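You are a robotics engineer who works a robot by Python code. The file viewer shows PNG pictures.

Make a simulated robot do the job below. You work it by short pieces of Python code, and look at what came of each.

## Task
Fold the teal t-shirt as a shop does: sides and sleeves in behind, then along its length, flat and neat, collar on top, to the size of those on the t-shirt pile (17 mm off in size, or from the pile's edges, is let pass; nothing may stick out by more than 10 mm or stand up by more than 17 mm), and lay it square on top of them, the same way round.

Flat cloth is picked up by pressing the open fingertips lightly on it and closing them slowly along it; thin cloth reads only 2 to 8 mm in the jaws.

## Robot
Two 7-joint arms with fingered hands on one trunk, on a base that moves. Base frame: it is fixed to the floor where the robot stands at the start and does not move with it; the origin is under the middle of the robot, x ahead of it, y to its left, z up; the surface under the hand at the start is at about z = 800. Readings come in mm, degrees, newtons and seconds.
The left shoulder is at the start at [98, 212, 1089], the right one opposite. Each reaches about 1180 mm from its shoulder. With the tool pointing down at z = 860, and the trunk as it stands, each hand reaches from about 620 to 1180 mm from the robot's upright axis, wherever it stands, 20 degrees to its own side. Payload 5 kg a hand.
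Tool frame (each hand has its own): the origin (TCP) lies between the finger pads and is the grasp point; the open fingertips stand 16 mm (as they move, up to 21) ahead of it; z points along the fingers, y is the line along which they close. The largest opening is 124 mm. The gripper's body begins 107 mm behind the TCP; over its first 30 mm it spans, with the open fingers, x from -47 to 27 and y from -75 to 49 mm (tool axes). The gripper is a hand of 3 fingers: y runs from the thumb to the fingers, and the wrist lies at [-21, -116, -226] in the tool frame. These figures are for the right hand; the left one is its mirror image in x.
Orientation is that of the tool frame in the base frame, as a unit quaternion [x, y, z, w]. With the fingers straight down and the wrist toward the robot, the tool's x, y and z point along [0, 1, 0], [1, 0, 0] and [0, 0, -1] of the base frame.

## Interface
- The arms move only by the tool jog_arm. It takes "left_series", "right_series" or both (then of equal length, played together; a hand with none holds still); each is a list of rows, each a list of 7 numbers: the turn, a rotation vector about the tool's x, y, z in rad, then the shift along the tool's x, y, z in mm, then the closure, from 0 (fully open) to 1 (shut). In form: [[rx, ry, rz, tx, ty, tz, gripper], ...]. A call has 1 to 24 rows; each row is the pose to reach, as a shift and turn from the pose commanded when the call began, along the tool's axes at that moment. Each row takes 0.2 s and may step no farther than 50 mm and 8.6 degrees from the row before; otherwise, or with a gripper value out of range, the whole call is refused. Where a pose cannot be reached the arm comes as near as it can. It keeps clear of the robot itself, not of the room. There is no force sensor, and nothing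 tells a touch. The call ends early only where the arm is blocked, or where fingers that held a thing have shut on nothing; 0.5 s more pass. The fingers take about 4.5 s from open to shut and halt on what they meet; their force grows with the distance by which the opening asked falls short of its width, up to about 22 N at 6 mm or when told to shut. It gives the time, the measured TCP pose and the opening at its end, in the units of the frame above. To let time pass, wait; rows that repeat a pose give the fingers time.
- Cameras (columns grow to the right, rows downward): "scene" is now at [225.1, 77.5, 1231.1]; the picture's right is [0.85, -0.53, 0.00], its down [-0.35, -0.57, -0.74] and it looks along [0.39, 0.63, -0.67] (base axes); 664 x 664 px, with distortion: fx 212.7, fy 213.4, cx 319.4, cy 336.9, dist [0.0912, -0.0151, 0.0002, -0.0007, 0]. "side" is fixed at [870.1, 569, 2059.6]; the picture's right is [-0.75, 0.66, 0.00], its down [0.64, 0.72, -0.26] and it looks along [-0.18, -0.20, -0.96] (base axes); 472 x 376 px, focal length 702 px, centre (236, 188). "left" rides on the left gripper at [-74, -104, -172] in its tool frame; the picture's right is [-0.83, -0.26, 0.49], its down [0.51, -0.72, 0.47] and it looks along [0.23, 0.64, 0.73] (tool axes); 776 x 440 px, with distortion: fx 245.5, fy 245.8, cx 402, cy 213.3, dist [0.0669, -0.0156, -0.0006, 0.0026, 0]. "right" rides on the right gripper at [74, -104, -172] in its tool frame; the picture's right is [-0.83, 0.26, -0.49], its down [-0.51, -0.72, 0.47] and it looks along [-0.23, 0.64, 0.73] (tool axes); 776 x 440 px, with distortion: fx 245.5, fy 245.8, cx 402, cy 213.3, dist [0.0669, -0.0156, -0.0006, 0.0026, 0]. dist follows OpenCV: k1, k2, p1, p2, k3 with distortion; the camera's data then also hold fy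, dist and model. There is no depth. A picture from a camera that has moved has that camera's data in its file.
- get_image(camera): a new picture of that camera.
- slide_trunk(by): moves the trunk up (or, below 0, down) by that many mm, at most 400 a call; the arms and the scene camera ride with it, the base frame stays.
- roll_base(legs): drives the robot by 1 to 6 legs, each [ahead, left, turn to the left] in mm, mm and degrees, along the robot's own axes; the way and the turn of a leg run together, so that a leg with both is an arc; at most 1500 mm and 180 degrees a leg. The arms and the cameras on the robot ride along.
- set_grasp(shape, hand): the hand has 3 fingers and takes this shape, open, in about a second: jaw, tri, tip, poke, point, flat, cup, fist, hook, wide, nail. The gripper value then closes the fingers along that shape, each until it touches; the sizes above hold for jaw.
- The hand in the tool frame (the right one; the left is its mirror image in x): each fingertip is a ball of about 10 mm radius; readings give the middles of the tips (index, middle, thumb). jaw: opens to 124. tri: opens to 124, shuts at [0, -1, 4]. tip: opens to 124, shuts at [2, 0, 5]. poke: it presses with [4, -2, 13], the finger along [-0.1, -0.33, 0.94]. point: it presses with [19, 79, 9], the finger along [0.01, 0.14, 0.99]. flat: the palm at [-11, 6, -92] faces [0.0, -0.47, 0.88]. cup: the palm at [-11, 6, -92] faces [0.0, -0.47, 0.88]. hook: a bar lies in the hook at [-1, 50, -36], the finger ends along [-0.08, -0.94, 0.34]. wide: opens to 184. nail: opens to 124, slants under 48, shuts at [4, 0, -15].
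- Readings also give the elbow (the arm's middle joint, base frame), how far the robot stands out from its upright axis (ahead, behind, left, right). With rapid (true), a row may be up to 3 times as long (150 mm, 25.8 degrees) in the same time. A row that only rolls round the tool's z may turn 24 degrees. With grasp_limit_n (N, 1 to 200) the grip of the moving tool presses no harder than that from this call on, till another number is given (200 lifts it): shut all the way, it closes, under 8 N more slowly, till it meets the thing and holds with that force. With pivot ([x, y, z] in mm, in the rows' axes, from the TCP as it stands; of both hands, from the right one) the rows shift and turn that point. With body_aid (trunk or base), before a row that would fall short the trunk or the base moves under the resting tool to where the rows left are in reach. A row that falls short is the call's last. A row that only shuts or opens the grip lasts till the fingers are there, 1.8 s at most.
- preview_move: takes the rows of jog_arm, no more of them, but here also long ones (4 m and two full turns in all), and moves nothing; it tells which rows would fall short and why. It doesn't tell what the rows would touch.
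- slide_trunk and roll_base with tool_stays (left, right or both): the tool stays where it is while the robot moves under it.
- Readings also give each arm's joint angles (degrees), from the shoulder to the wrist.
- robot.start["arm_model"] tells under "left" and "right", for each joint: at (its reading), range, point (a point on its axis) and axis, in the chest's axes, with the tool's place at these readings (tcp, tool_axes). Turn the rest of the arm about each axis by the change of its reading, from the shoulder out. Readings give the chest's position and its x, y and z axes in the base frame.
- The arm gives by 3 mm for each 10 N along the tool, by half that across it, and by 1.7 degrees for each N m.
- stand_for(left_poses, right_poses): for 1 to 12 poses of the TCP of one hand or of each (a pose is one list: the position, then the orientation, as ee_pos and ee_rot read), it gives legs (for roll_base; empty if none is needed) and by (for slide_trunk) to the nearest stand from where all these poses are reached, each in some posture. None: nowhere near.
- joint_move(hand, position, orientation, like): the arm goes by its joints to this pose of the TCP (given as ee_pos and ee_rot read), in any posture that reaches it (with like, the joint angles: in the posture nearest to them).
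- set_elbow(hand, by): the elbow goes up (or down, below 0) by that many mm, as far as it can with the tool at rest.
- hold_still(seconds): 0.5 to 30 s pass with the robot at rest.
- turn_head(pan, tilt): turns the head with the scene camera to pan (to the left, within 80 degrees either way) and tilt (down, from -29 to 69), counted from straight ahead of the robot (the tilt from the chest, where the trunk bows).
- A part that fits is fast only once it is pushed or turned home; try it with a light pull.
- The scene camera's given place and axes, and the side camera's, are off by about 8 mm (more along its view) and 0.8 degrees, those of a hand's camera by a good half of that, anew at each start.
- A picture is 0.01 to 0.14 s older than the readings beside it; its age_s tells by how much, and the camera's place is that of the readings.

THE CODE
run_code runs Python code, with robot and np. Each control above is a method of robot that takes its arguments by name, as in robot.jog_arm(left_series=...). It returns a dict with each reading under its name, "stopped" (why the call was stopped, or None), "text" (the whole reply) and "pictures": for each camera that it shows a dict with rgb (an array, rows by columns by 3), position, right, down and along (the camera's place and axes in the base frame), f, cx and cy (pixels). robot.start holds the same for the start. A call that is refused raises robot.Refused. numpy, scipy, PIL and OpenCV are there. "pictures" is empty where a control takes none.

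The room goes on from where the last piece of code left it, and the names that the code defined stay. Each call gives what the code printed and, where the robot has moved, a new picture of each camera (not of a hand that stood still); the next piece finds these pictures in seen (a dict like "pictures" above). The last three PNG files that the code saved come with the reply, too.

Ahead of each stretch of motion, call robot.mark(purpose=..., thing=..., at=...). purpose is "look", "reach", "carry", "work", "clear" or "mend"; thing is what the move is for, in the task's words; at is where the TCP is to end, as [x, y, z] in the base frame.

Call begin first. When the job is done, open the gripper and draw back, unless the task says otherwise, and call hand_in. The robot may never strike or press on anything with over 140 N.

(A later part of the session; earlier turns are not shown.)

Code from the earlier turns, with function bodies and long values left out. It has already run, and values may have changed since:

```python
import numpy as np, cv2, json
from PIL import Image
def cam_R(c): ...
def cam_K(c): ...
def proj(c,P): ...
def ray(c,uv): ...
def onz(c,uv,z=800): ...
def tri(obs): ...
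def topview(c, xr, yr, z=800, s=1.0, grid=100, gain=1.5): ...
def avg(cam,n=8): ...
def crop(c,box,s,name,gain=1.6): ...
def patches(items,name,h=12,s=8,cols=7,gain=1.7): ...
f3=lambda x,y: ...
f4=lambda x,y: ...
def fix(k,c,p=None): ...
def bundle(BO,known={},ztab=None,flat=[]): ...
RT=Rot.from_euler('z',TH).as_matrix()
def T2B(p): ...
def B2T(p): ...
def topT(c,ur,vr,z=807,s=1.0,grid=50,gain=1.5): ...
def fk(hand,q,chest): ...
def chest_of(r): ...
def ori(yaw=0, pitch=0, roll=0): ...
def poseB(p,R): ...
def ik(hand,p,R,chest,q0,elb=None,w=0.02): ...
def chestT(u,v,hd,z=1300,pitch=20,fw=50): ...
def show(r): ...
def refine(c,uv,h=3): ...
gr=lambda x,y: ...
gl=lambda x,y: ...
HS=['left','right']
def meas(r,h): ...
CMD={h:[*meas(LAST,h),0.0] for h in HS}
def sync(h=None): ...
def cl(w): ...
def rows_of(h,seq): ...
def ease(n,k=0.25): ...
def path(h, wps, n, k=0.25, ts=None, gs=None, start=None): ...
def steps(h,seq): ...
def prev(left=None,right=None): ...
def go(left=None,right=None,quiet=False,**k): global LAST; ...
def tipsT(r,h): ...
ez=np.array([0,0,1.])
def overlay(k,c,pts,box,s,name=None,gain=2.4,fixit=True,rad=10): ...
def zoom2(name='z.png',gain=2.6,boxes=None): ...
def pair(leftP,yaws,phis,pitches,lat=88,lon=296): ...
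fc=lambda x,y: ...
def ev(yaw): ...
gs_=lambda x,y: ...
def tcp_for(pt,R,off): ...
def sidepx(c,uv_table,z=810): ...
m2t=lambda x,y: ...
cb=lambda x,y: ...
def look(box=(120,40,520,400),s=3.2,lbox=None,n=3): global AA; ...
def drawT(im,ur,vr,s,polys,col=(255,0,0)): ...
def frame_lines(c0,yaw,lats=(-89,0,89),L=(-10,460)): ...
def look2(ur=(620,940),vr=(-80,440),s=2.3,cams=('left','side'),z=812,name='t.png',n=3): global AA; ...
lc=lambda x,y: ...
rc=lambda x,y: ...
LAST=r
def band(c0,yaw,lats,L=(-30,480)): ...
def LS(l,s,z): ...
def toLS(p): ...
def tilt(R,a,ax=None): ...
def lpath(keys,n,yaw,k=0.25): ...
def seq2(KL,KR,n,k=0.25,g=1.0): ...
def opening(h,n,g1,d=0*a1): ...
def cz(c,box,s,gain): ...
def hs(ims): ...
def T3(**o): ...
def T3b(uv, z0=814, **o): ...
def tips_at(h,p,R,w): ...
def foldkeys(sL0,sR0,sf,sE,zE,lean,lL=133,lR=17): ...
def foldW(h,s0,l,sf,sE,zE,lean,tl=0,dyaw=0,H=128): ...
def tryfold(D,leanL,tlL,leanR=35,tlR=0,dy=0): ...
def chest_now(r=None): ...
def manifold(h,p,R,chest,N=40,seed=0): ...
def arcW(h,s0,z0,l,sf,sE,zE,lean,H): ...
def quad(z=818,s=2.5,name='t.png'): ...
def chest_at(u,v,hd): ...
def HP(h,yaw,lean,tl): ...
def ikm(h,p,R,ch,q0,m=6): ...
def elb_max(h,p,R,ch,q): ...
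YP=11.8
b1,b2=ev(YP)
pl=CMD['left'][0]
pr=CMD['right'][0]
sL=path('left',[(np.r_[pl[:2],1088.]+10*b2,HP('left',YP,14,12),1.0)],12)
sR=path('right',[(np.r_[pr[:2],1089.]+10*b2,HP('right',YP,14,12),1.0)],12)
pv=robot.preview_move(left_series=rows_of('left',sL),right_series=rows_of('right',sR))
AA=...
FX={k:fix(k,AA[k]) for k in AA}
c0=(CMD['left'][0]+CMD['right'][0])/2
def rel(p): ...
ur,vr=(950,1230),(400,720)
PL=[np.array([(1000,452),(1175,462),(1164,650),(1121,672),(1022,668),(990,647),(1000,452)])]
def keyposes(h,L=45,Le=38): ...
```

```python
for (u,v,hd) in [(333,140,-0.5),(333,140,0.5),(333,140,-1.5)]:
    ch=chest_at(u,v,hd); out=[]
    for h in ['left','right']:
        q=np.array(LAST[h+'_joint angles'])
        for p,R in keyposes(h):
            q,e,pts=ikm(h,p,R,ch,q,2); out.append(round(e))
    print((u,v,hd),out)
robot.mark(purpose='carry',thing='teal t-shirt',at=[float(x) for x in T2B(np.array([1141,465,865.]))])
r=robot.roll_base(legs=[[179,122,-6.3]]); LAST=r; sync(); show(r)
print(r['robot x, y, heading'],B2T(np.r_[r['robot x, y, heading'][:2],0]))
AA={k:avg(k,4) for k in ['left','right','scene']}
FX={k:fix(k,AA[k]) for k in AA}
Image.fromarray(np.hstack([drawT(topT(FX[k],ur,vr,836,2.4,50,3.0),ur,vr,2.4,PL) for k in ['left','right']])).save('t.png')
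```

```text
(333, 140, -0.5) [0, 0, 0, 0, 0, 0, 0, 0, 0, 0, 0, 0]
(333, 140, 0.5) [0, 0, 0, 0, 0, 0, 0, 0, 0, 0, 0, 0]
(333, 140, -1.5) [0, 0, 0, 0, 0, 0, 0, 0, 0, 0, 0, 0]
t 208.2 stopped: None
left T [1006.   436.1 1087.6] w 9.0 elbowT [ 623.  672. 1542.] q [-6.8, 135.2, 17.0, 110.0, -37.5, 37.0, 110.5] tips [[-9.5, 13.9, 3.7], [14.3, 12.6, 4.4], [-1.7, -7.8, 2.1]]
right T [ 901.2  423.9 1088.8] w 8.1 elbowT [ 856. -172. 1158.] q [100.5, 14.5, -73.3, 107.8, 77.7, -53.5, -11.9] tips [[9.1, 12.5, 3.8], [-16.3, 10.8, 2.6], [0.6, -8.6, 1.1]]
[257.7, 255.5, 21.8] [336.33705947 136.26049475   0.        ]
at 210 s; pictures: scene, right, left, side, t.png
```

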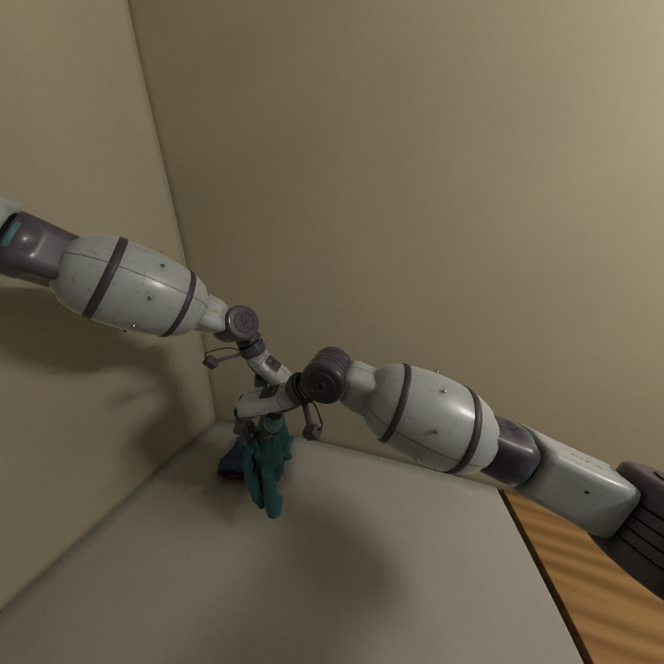

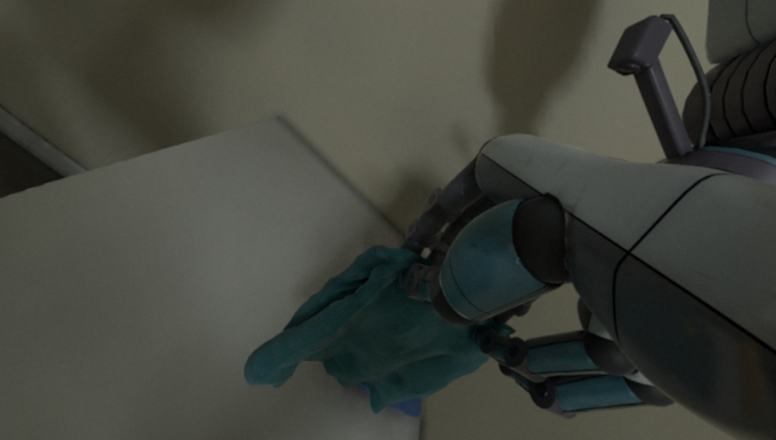

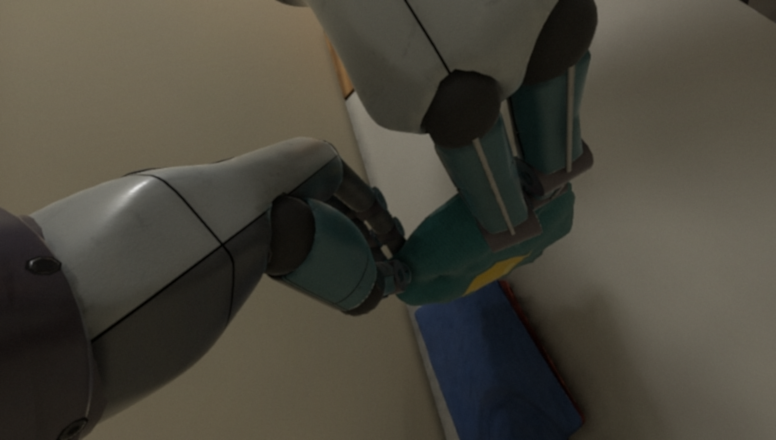

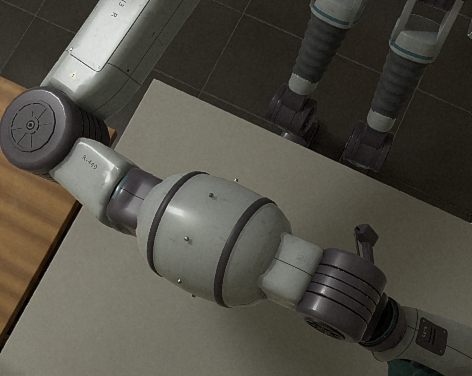

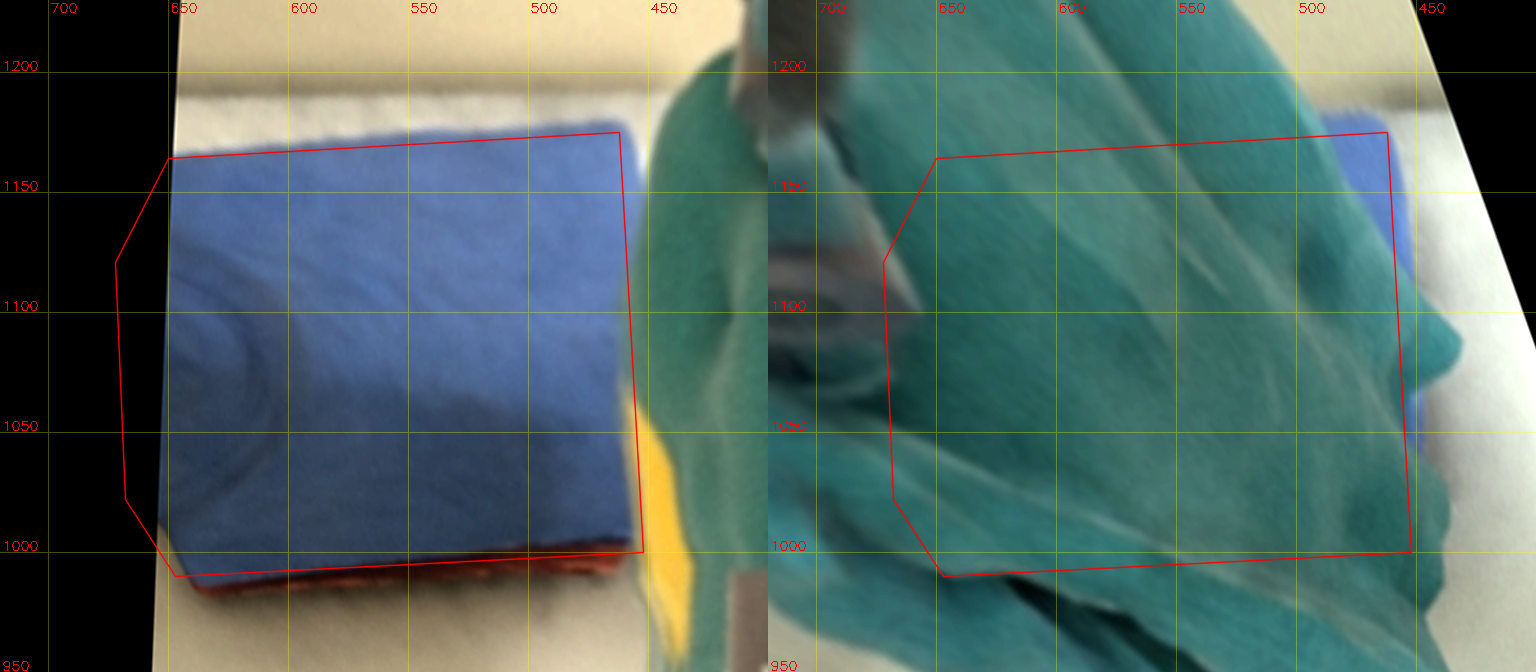

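```python
YQ=4.6; e1,e2=ev(YQ+1.0)
def PK(h,v,z,lean,du=0,tl=12,dyaw=0):
    c=np.array([1093-(v-462)*np.tan(np.radians(5))+du,v,z]); f1,_=ev(YQ+1+dyaw)
    return (c+f1*(52.7 if h=='left' else -52.7)+(0 if h=='left' else 1)*ez,HP(h,YQ+dyaw,lean,tl),1.0)
for h in HS: CMD[h][2]=1.0
def both(keys,n,k=0.25,ts=None):
    return [path(h,[PK(h,*kk) for kk in keys],n,k,ts) for h in ('left','right')]
sL,sR=both([(600,1090,32,-28),(732,1080,45)],17)
print(steps('left',sL),steps('right',sR))
pv=robot.preview_move(left_series=rows_of('left',sL),right_series=rows_of('right',sR)); print(pv['text'].split('\n')[0])
if 'every row' in pv['text']:
    r=go(sL,sR)
    AA={k:avg(k,3) for k in ['left','right','scene']}; FX={k:fix(k,AA[k]) for k in AA}
    Image.fromarray(hs([cz(AA['left'],(330,100,700,440),2.3,3.2),cz(AA['right'],(170,190,520,440),2.4,3.6)])).save('b.png')
    Image.fromarray(cz(AA['scene'],(140,360,320,520),6,2.6)).save('c.png')
```

```text
(np.float64(24.4), np.float64(2.3)) (np.float64(24.6), np.float64(2.3))
every row is in reach
t 213.6 stopped: None
  left [1122.2  736.8 1080.7] err [ 0.3 -0.3  0.7] [ 0.1 -0.1 -0.1] w 7.2 elb [ 687.  666. 1487.] q [-21.0, 136.0, 17.0, 77.0, -59.0, 55.0, 105.0] tips [[-9.3, 13.1, 3.3], [16.4, 12.2, 3.5], [0.5, -8.6, 2.4]]
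  right [1017.2  727.3 1080.8] err [ 0.2  0.5 -0.2] [-0.3 -0.  -0.2] w 7.5 elb [ 821.  103. 1129.] q [95.0, -19.0, -72.0, 51.0, 126.0, -32.0, -78.0] tips [[8.2, 12.8, 5.0], [-15.5, 10.9, 3.9], [0.3, -8.3, 1.7]]
at 215 s; pictures: scene, right, left, side, b.png, c.png
```

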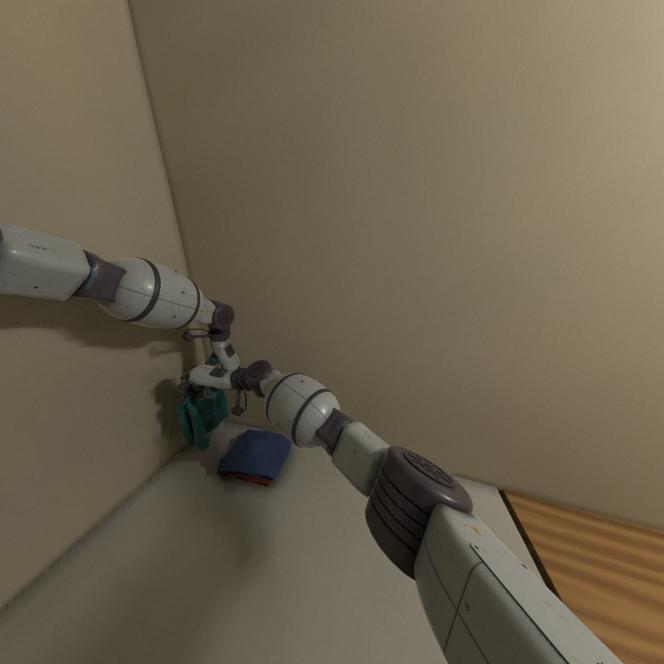

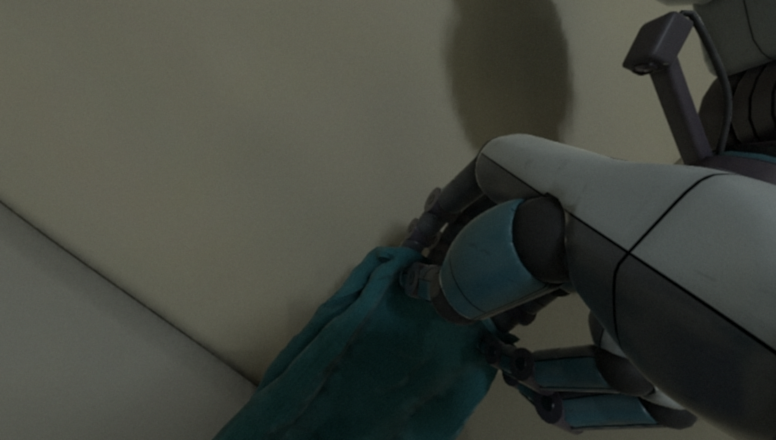

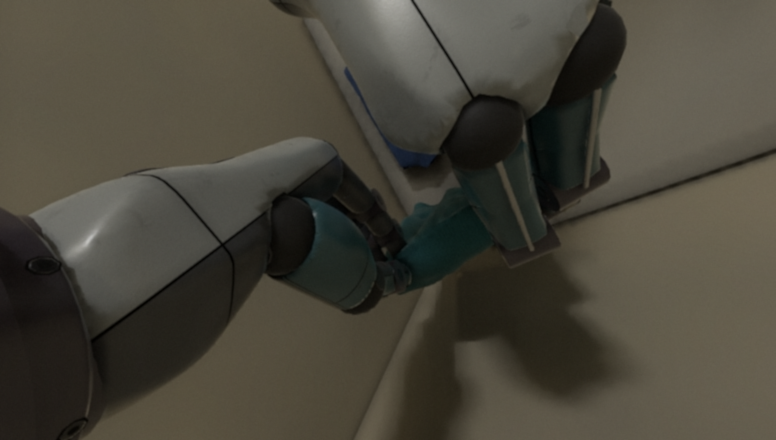

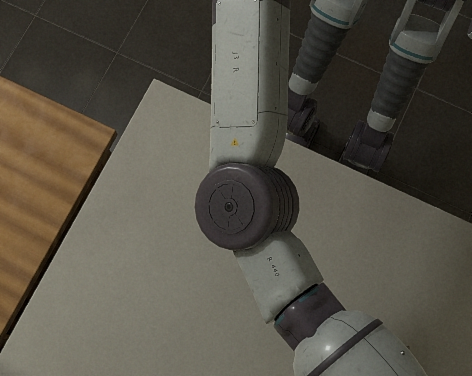

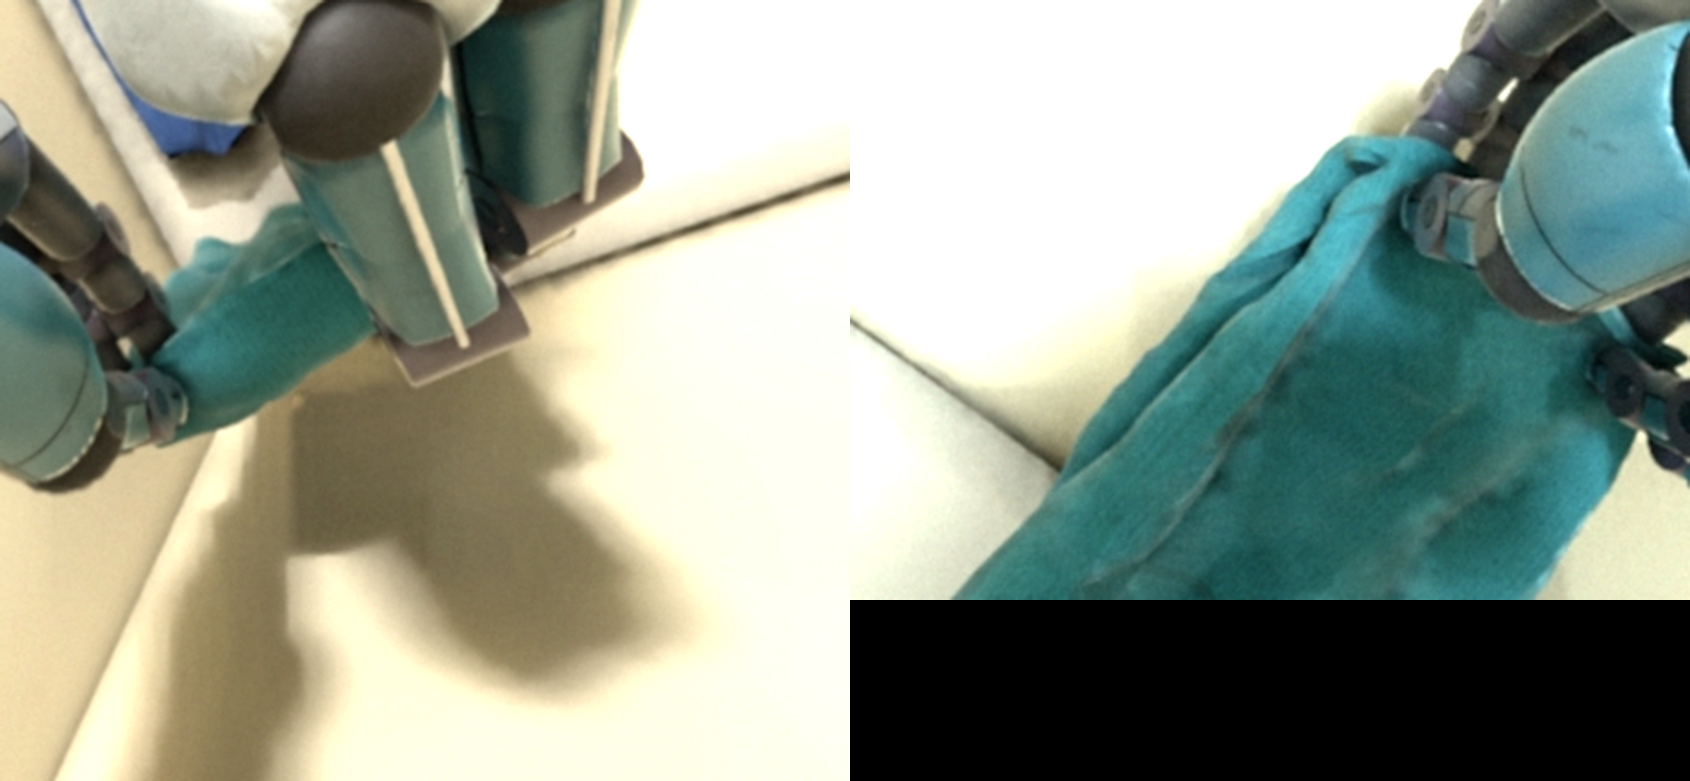

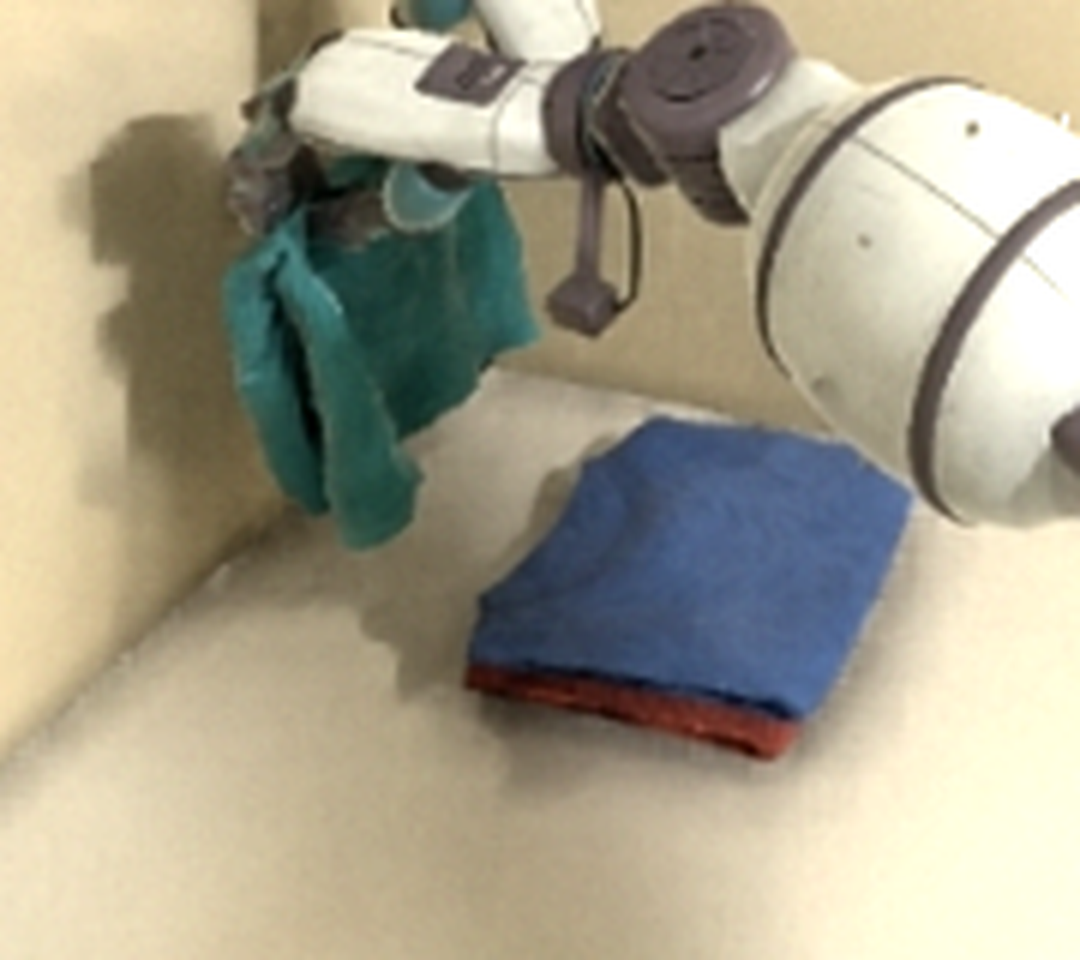

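```python
def onu(k,uv,u):
    c=FX[k]; o=B2T(c['position']); d=RT.T@ray(c,np.array(uv)-0.5); return o+d*(u-o[0])/d[0]
print('cam',B2T(FX['scene']['position']))
print('pinch R',proj(FX['scene'],T2B(CMD['right'][0])),(140+300/6,360+222/6))
for name,uv,u in [('hem near',(200.3,451.3),985),('hem near in',(210,440),1020),('shoulder near',(193,445.5),992),('hem far',(229.5,416),1145),('pile near shoulder',(218.8,469.5),985),('pile near collar',(220,460),1020),('pile far collar',(237.5,437),1118),('pile fold near',(274.5,479),1003)]:
    print(name,onu('scene',uv,u).round(0))
T3(left=(330+207/2.3,100+238/2.3),scene=(229.5,416))
T3(left=(330+222/2.3,100+155/2.3),scene=(237.5,437))
T3(left=(330+168/2.3,100+157/2.3),scene=(248.5,430))
```

```text
cam [ 551.51906935  165.97033907 1466.76163192]
pinch R [191.75780157 394.76646923] (190.0, 397.0)
hem near [985. 699. 902.]
hem near in [1020.  693.  914.]
shoulder near [992. 733. 910.]
hem far [1145.  719.  907.]
pile near shoulder [985. 638. 845.]
pile near collar [1020.  665.  838.]
pile far collar [1118.  670.  842.]
pile fold near [1003.  450.  842.]
[1142.   713.3  911.7] (np.float64(523.8), np.float64(679.7)) [2.0, 2.0]
[1124.9  669.4  840.6] (np.float64(500.0), np.float64(639.1)) [5.3, 5.3]
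[1164.1  649.5  842.8] (np.float64(535.6), np.float64(613.3)) [3.9, 3.9]
at 215 s; pictures: none, as the robot has not moved
```

```python
sL,sR=both([(731,1035,45),(718,1010,45),(690,1003,45),(615,1000,45)],14)
print(steps('left',sL),steps('right',sR))
pv=robot.preview_move(left_series=rows_of('left',sL),right_series=rows_of('right',sR)); print(pv['text'].split('\n')[0])
def peek(box=(150,390,330,520),lb=(330,100,700,440),rb=(170,190,520,440)):
    global AA,FX
    AA={k:avg(k,3) for k in ['left','right','scene']}; FX={k:fix(k,AA[k]) for k in AA}
    Image.fromarray(hs([cz(AA['left'],lb,2.3,3.2),cz(AA['right'],rb,2.4,3.4)])).save('b.png')
    Image.fromarray(cz(AA['scene'],box,7,2.6)).save('c.png')
if 'every row' in pv['text']:
    r=go(sL,sR); peek()
```

```text
(np.float64(16.4), np.float64(0.0)) (np.float64(16.4), np.float64(0.0))
every row is in reach
t 218.5 stopped: None
  left [1131.9  620.4  999.6] err [-0.1  0.3 -0.4] [ 0.   0.1 -0.1] w 6.3 elb [ 727.  658. 1436.] q [-32.0, 136.0, 31.0, 84.0, -74.0, 55.0, 124.0] tips [[-8.2, 13.0, 4.3], [15.1, 11.9, 3.1], [0.5, -8.6, 2.4]]
  right [1027.3  609.7 1000.2] err [ 0.1 -0.2 -0.8] [-0.   0.  -0.1] w 7.5 elb [ 836.  -18. 1077.] q [91.0, -4.0, -77.0, 65.0, 134.0, -30.0, -86.0] tips [[8.2, 12.8, 5.0], [-15.2, 9.6, 3.8], [0.3, -8.3, 1.7]]
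at 219 s; pictures: scene, right, left, side, b.png, c.png
```

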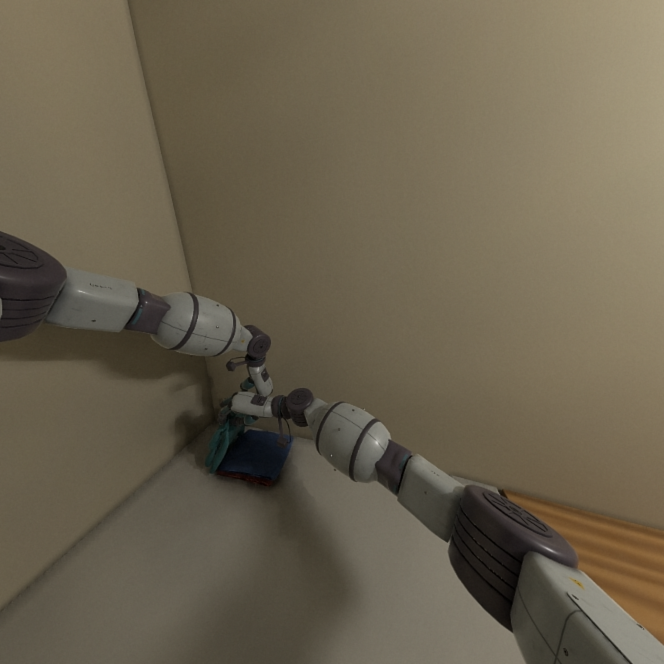

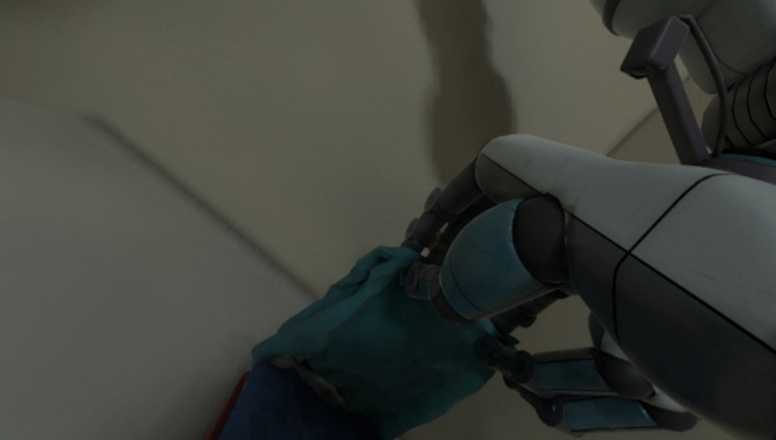

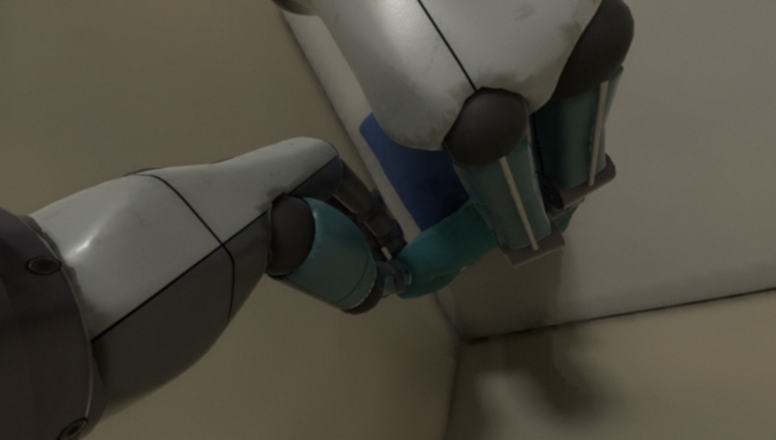

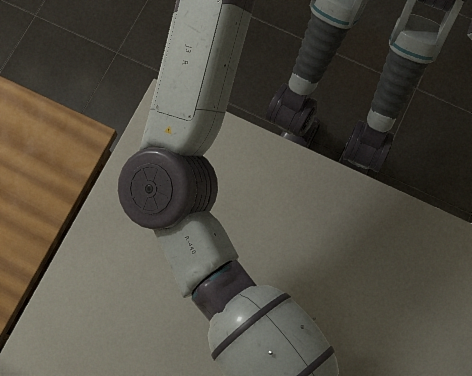

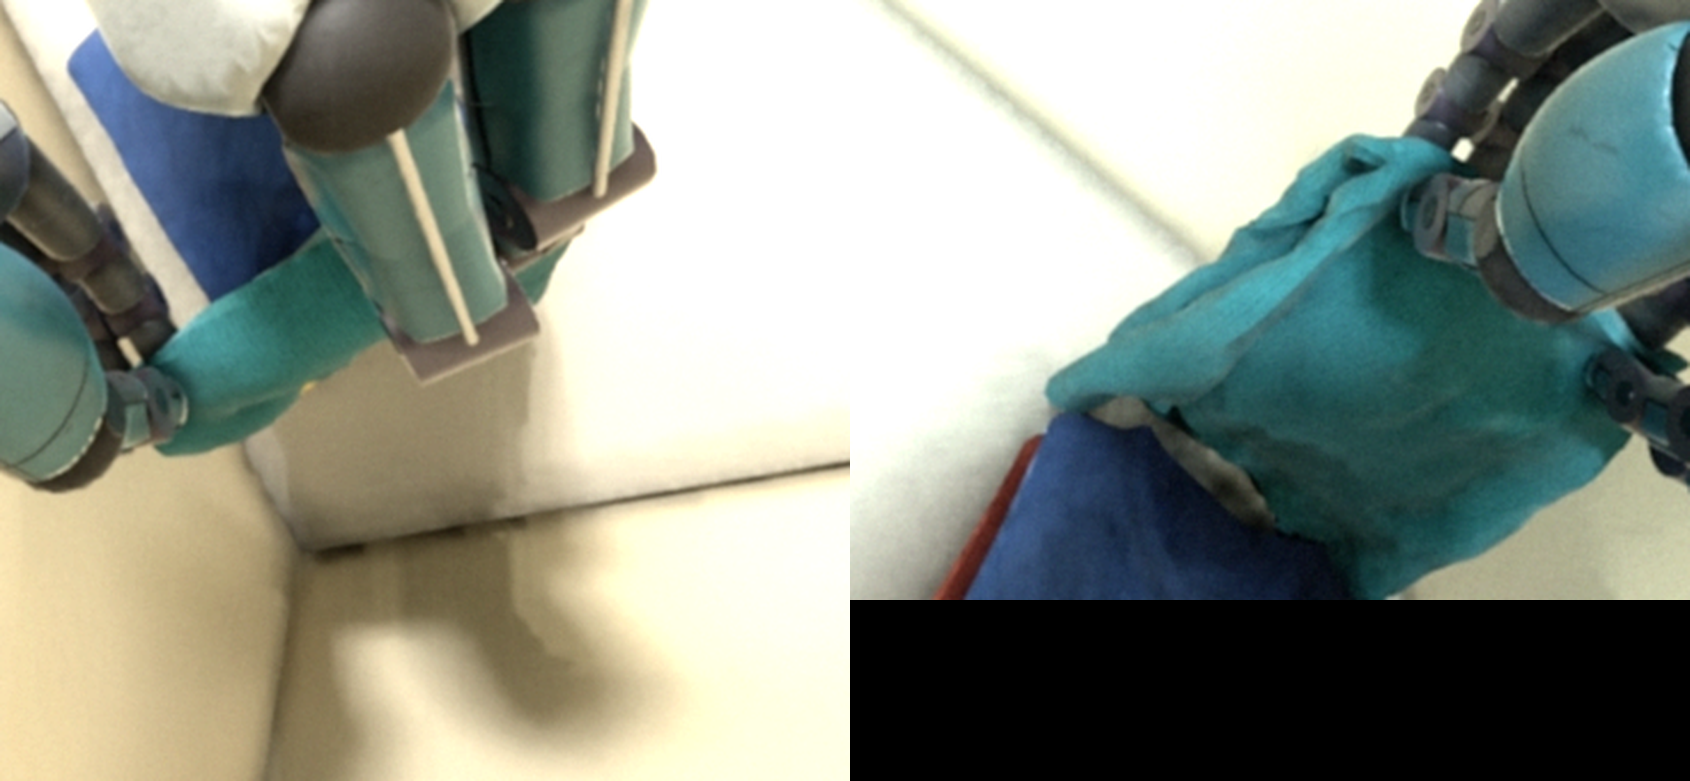

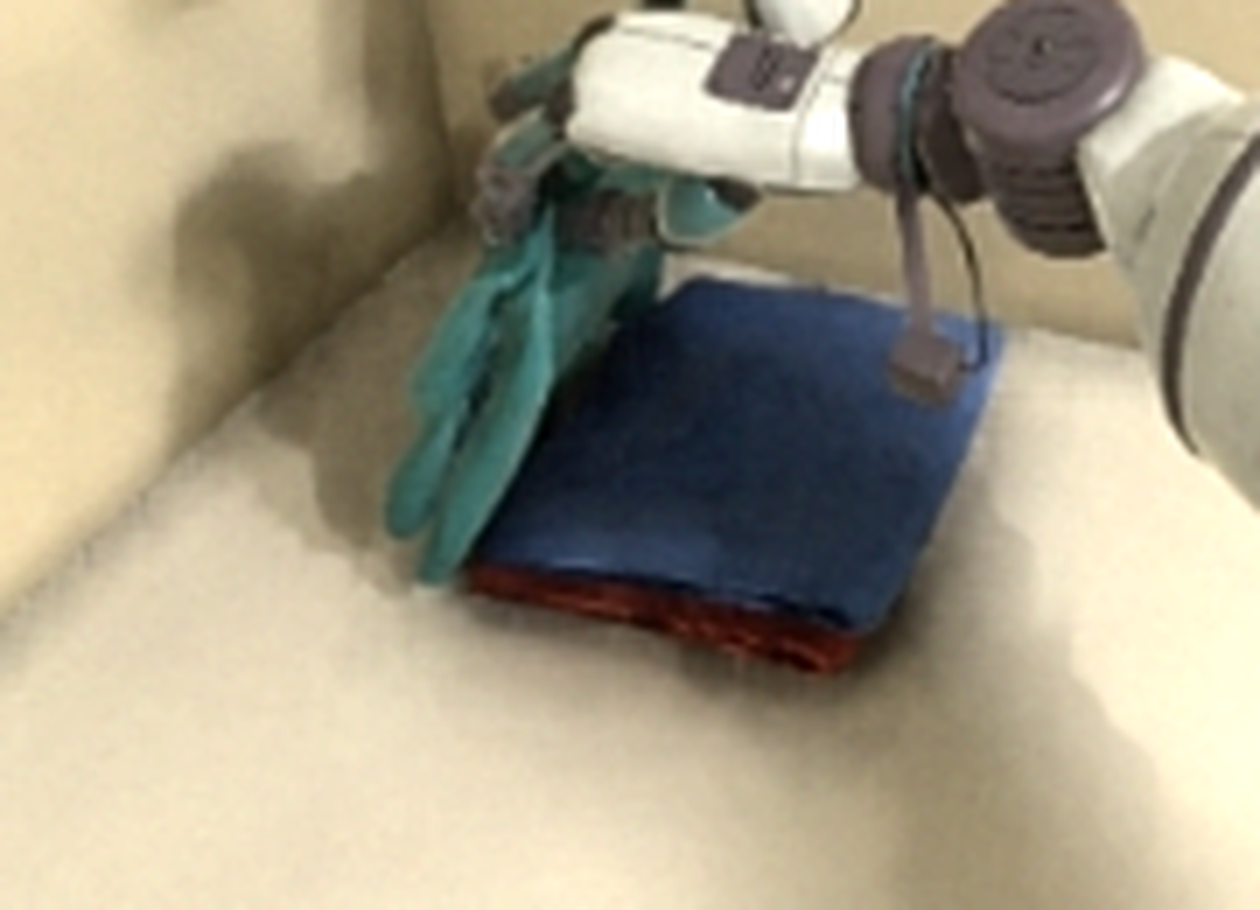

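```python
sL,sR=both([(565,968,46),(515,922,47),(478,884,48)],12)
pv=robot.preview_move(left_series=rows_of('left',sL),right_series=rows_of('right',sR)); print(pv['text'].split('\n')[0])
if 'every row' in pv['text']:
    r=go(sL,sR); peek(box=(170,400,330,515),lb=(330,130,776,440),rb=(230,170,560,440))
    ur,vr=(950,1230),(400,720)
    PL=[np.array([(1003,455),(1088,447),(1180,460),(1166,649),(1122,670),(1020,666),(985,640),(1003,455)])]
    Image.fromarray(np.hstack([drawT(topT(FX[k],ur,vr,855,2.4,50,g),ur,vr,2.4,PL) for k,g in [('left',3.0),('scene',2.6)]])).save('t.png')
```

```text
every row is in reach
t 221.9 stopped: None
  left [1144.5  483.7  883.8] err [ 0.5  0.5 -0.2] [ 0.  -0.   0.2] w 6.3 elb [ 803.  601. 1349.] q [-49.0, 144.0, 45.0, 84.0, -89.0, 57.0, 144.0] tips [[-8.2, 13.0, 4.3], [15.1, 11.9, 3.1], [0.5, -8.6, 2.4]]
  right [1039.1  473.3  884.8] err [-0.   0.4 -0.2] [-0.1  0.   0.3] w 7.5 elb [ 788. -113.  989.] q [78.0, 8.0, -71.0, 68.0, 138.0, -40.0, -101.0] tips [[8.2, 12.8, 5.0], [-15.2, 9.6, 3.8], [0.3, -8.3, 1.7]]
at 222 s; pictures: scene, right, left, side, b.png, c.png, t.png
```

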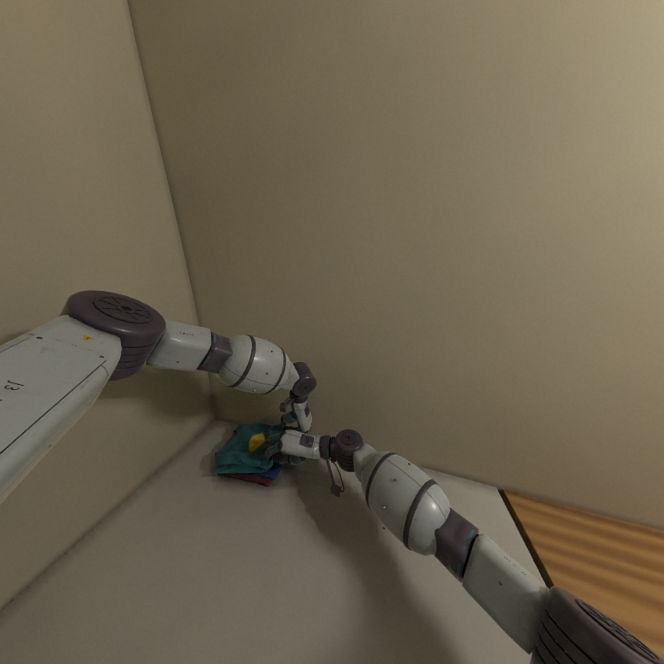

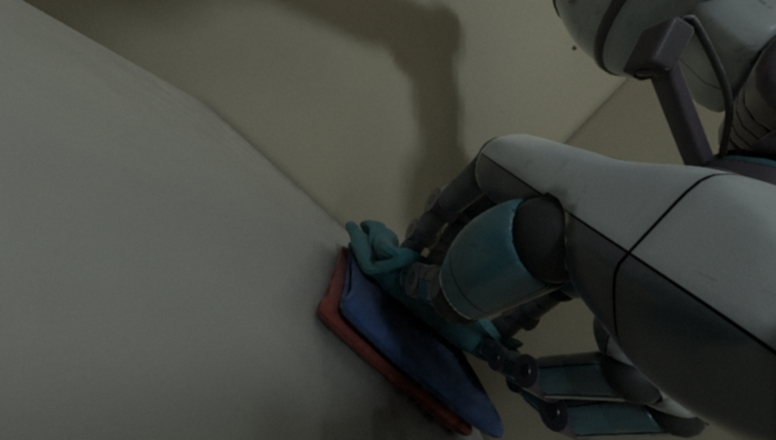

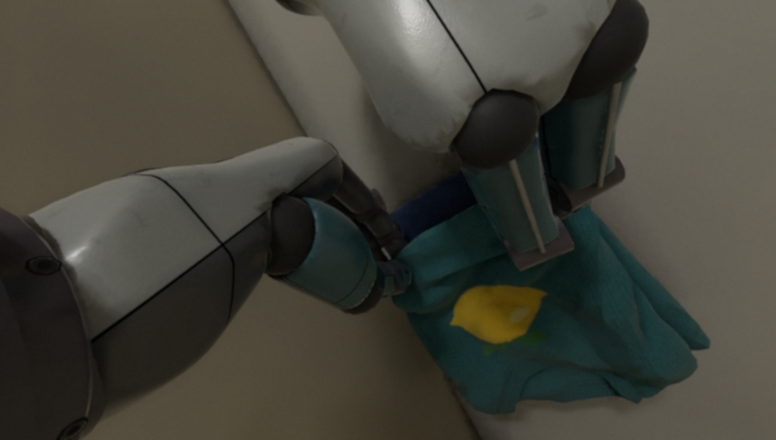

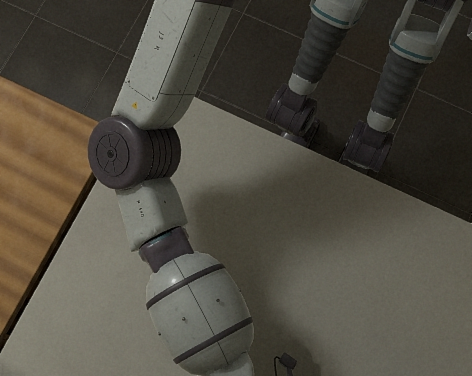

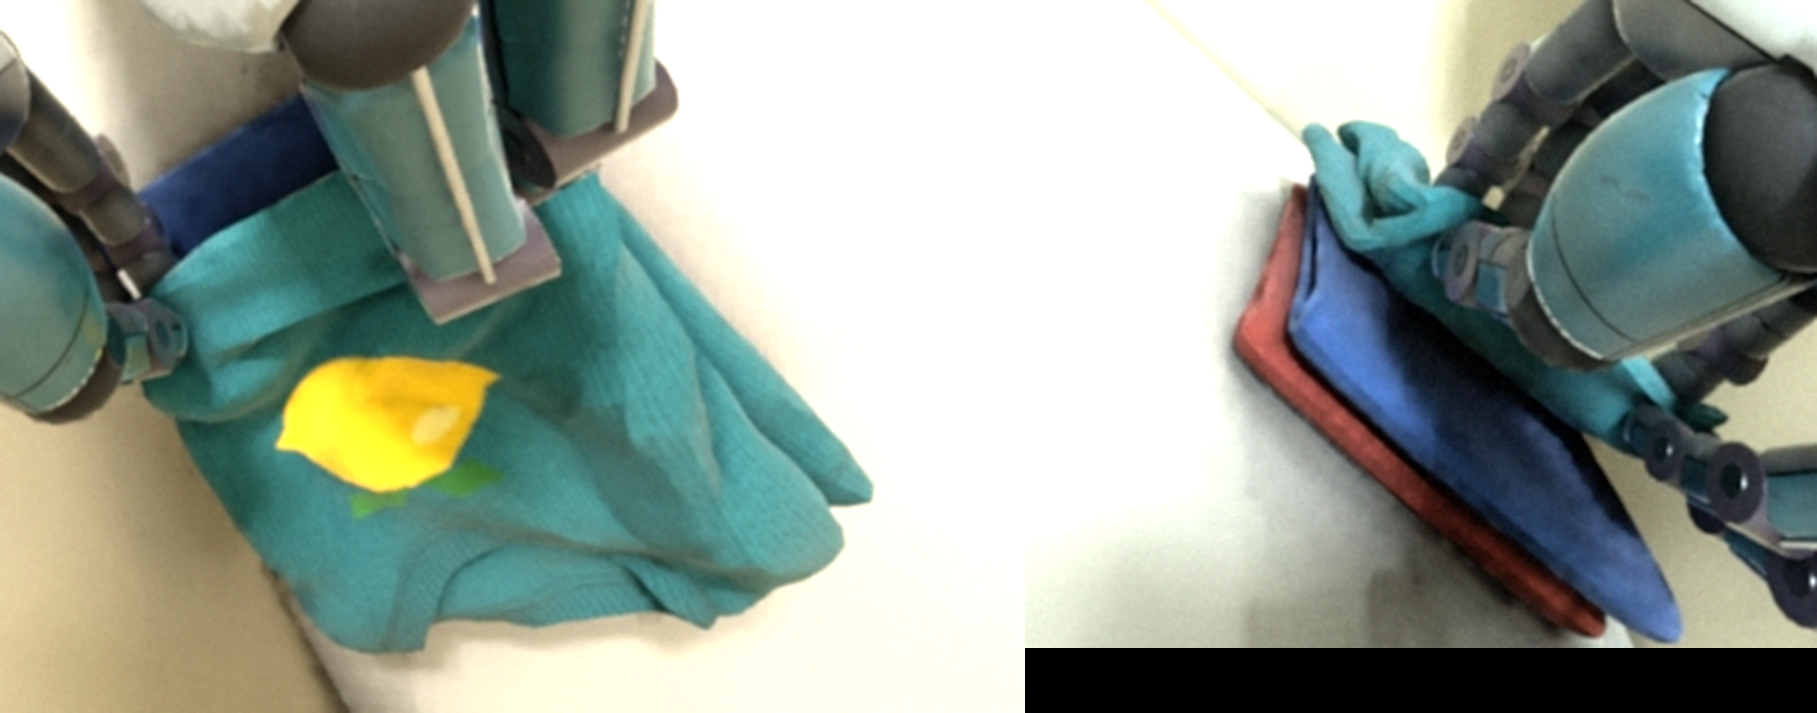

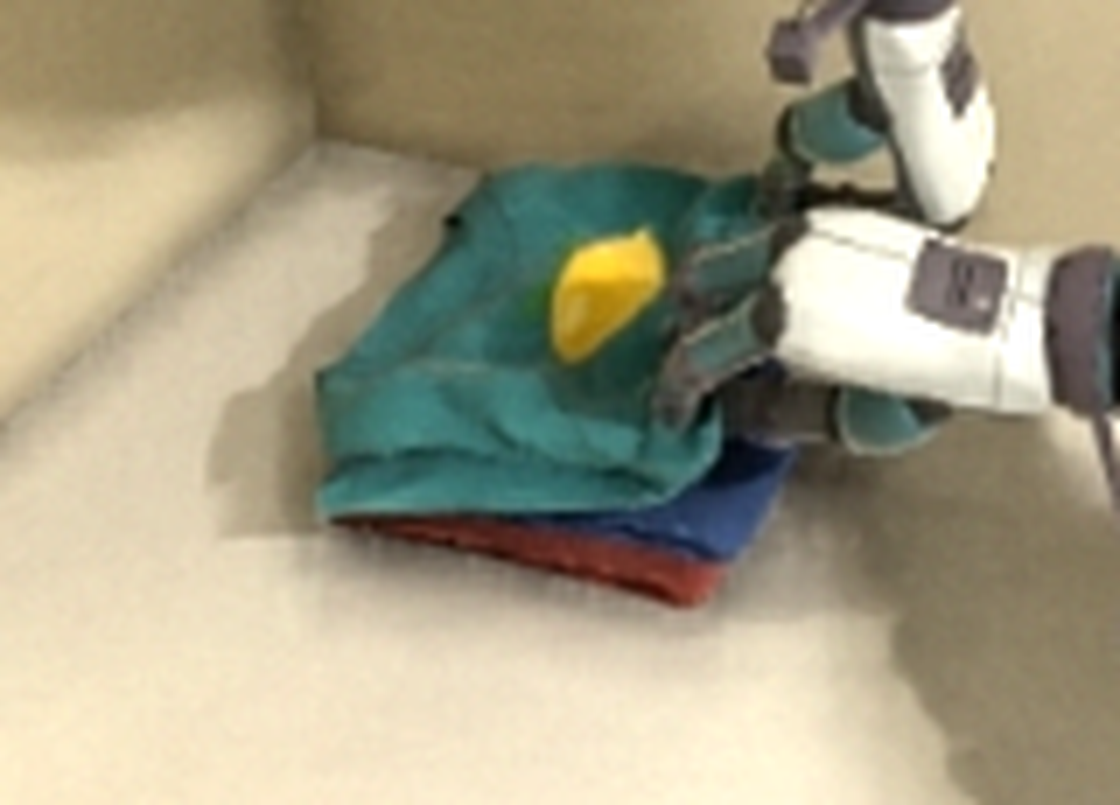

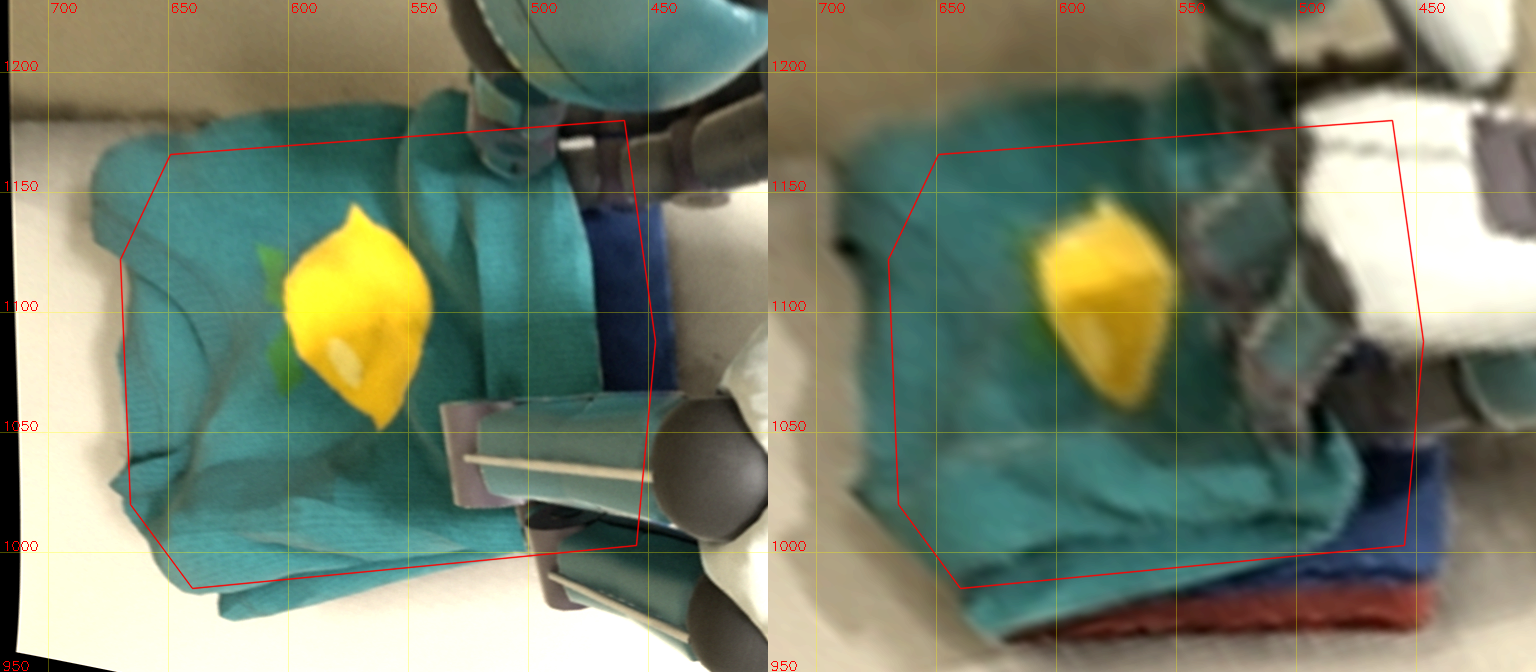

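```python
print('hem near');T3(left=(709,347),scene=(216,473),right=(346.5,225))
print('shoulder near');T3(left=(695,368),right=(364,222))
print('collar near');T3(left=(638.5,402.5),scene=(215.3,453.5))
print('collar far');T3(left=(514,412),scene=(234,431.5))
print('lemon far');T3(left=(450.5,325),scene=(262,433))
print('lemon near');T3(left=(546.5,294),scene=(251.5,451.5))
print('blue fold near');T3(right=(340,306),scene=(275,479.5))
print('red fold near');T3(right=(317.5,311),scene=(270,486))
print('blue fold far'); 
c=FX['right']
for uv in [(501,435)]:
    print(B2T(onz(c,np.array(uv),835)).round(0))
print(B2T(FX['left']['position']),B2T(FX['right']['position']))
```

```text
hem near
[973.3 633.2 850.5] (np.float64(344.6), np.float64(627.0)) [1.7, 3.5, 4.9]
shoulder near
[990.9 623.6 873.6] (np.float64(360.5), np.float64(614.8)) [1.5, 1.5]
collar near
[1027.7  686.7  848. ] (np.float64(406.7), np.float64(671.3)) [3.1, 3.1]
collar far
[1136.6  698.9  842.4] (np.float64(516.2), np.float64(666.3)) [1.8, 1.8]
lemon far
[1148.2  579.3  851.3] (np.float64(508.9), np.float64(546.4)) [2.8, 2.8]
lemon near
[1050.6  558.   866.7] (np.float64(409.2), np.float64(540.6)) [2.9, 2.9]
blue fold near
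[1009.9  452.2  832.3] (np.float64(352.4), np.float64(442.5)) [1.0, 1.0]
red fold near
[1002.3  466.5  812.7] (np.float64(347.2), np.float64(457.9)) [1.8, 1.8]
blue fold far
[1186.  462.  835.]
[1033.92277611  421.17242026 1062.07995232] [971.49012495 276.48879473 903.28773576]
at 222 s; pictures: none, as the robot has not moved
```

```python
sL,sR=both([(463,872,48,-3,12,0.3),(453,866,48,-5,12,0.5)],5)
pv=robot.preview_move(left_series=rows_of('left',sL),right_series=rows_of('right',sR)); print(pv['text'].split('\n')[0])
def tops(z=855,cams=(('left',3.0),('scene',2.6)),s=2.4,name='t.png'):
    Image.fromarray(np.hstack([drawT(topT(FX[k],ur,vr,z,s,50,g),ur,vr,s,PL) for k,g in cams])).save(name)
if 'every row' in pv['text']:
    r=go(sL,sR); peek(box=(170,400,330,515),lb=(330,130,776,440),rb=(230,170,560,440)); tops()
```

```text
every row is in reach
t 223.8 stopped: None
  left [1141.1  458.7  865.7] err [-0.1  0.1 -0.3] [-0.1 -0.   0. ] w 6.3 elb [ 815.  585. 1342.] q [-51.0, 146.0, 45.0, 84.0, -90.0, 56.0, 147.0] tips [[-8.2, 13.0, 4.3], [15.1, 11.9, 3.1], [0.5, -8.6, 2.4]]
  right [1036.7  447.7  867.1] err [0.3 0.3 0.1] [-0.1  0.1  0.2] w 7.5 elb [ 778. -129.  977.] q [76.0, 10.0, -70.0, 69.0, 138.0, -42.0, -102.0] tips [[8.2, 12.8, 5.0], [-15.2, 9.6, 3.8], [0.3, -8.3, 1.7]]
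at 228 s; pictures: scene, right, left, side, b.png, c.png, t.png
```

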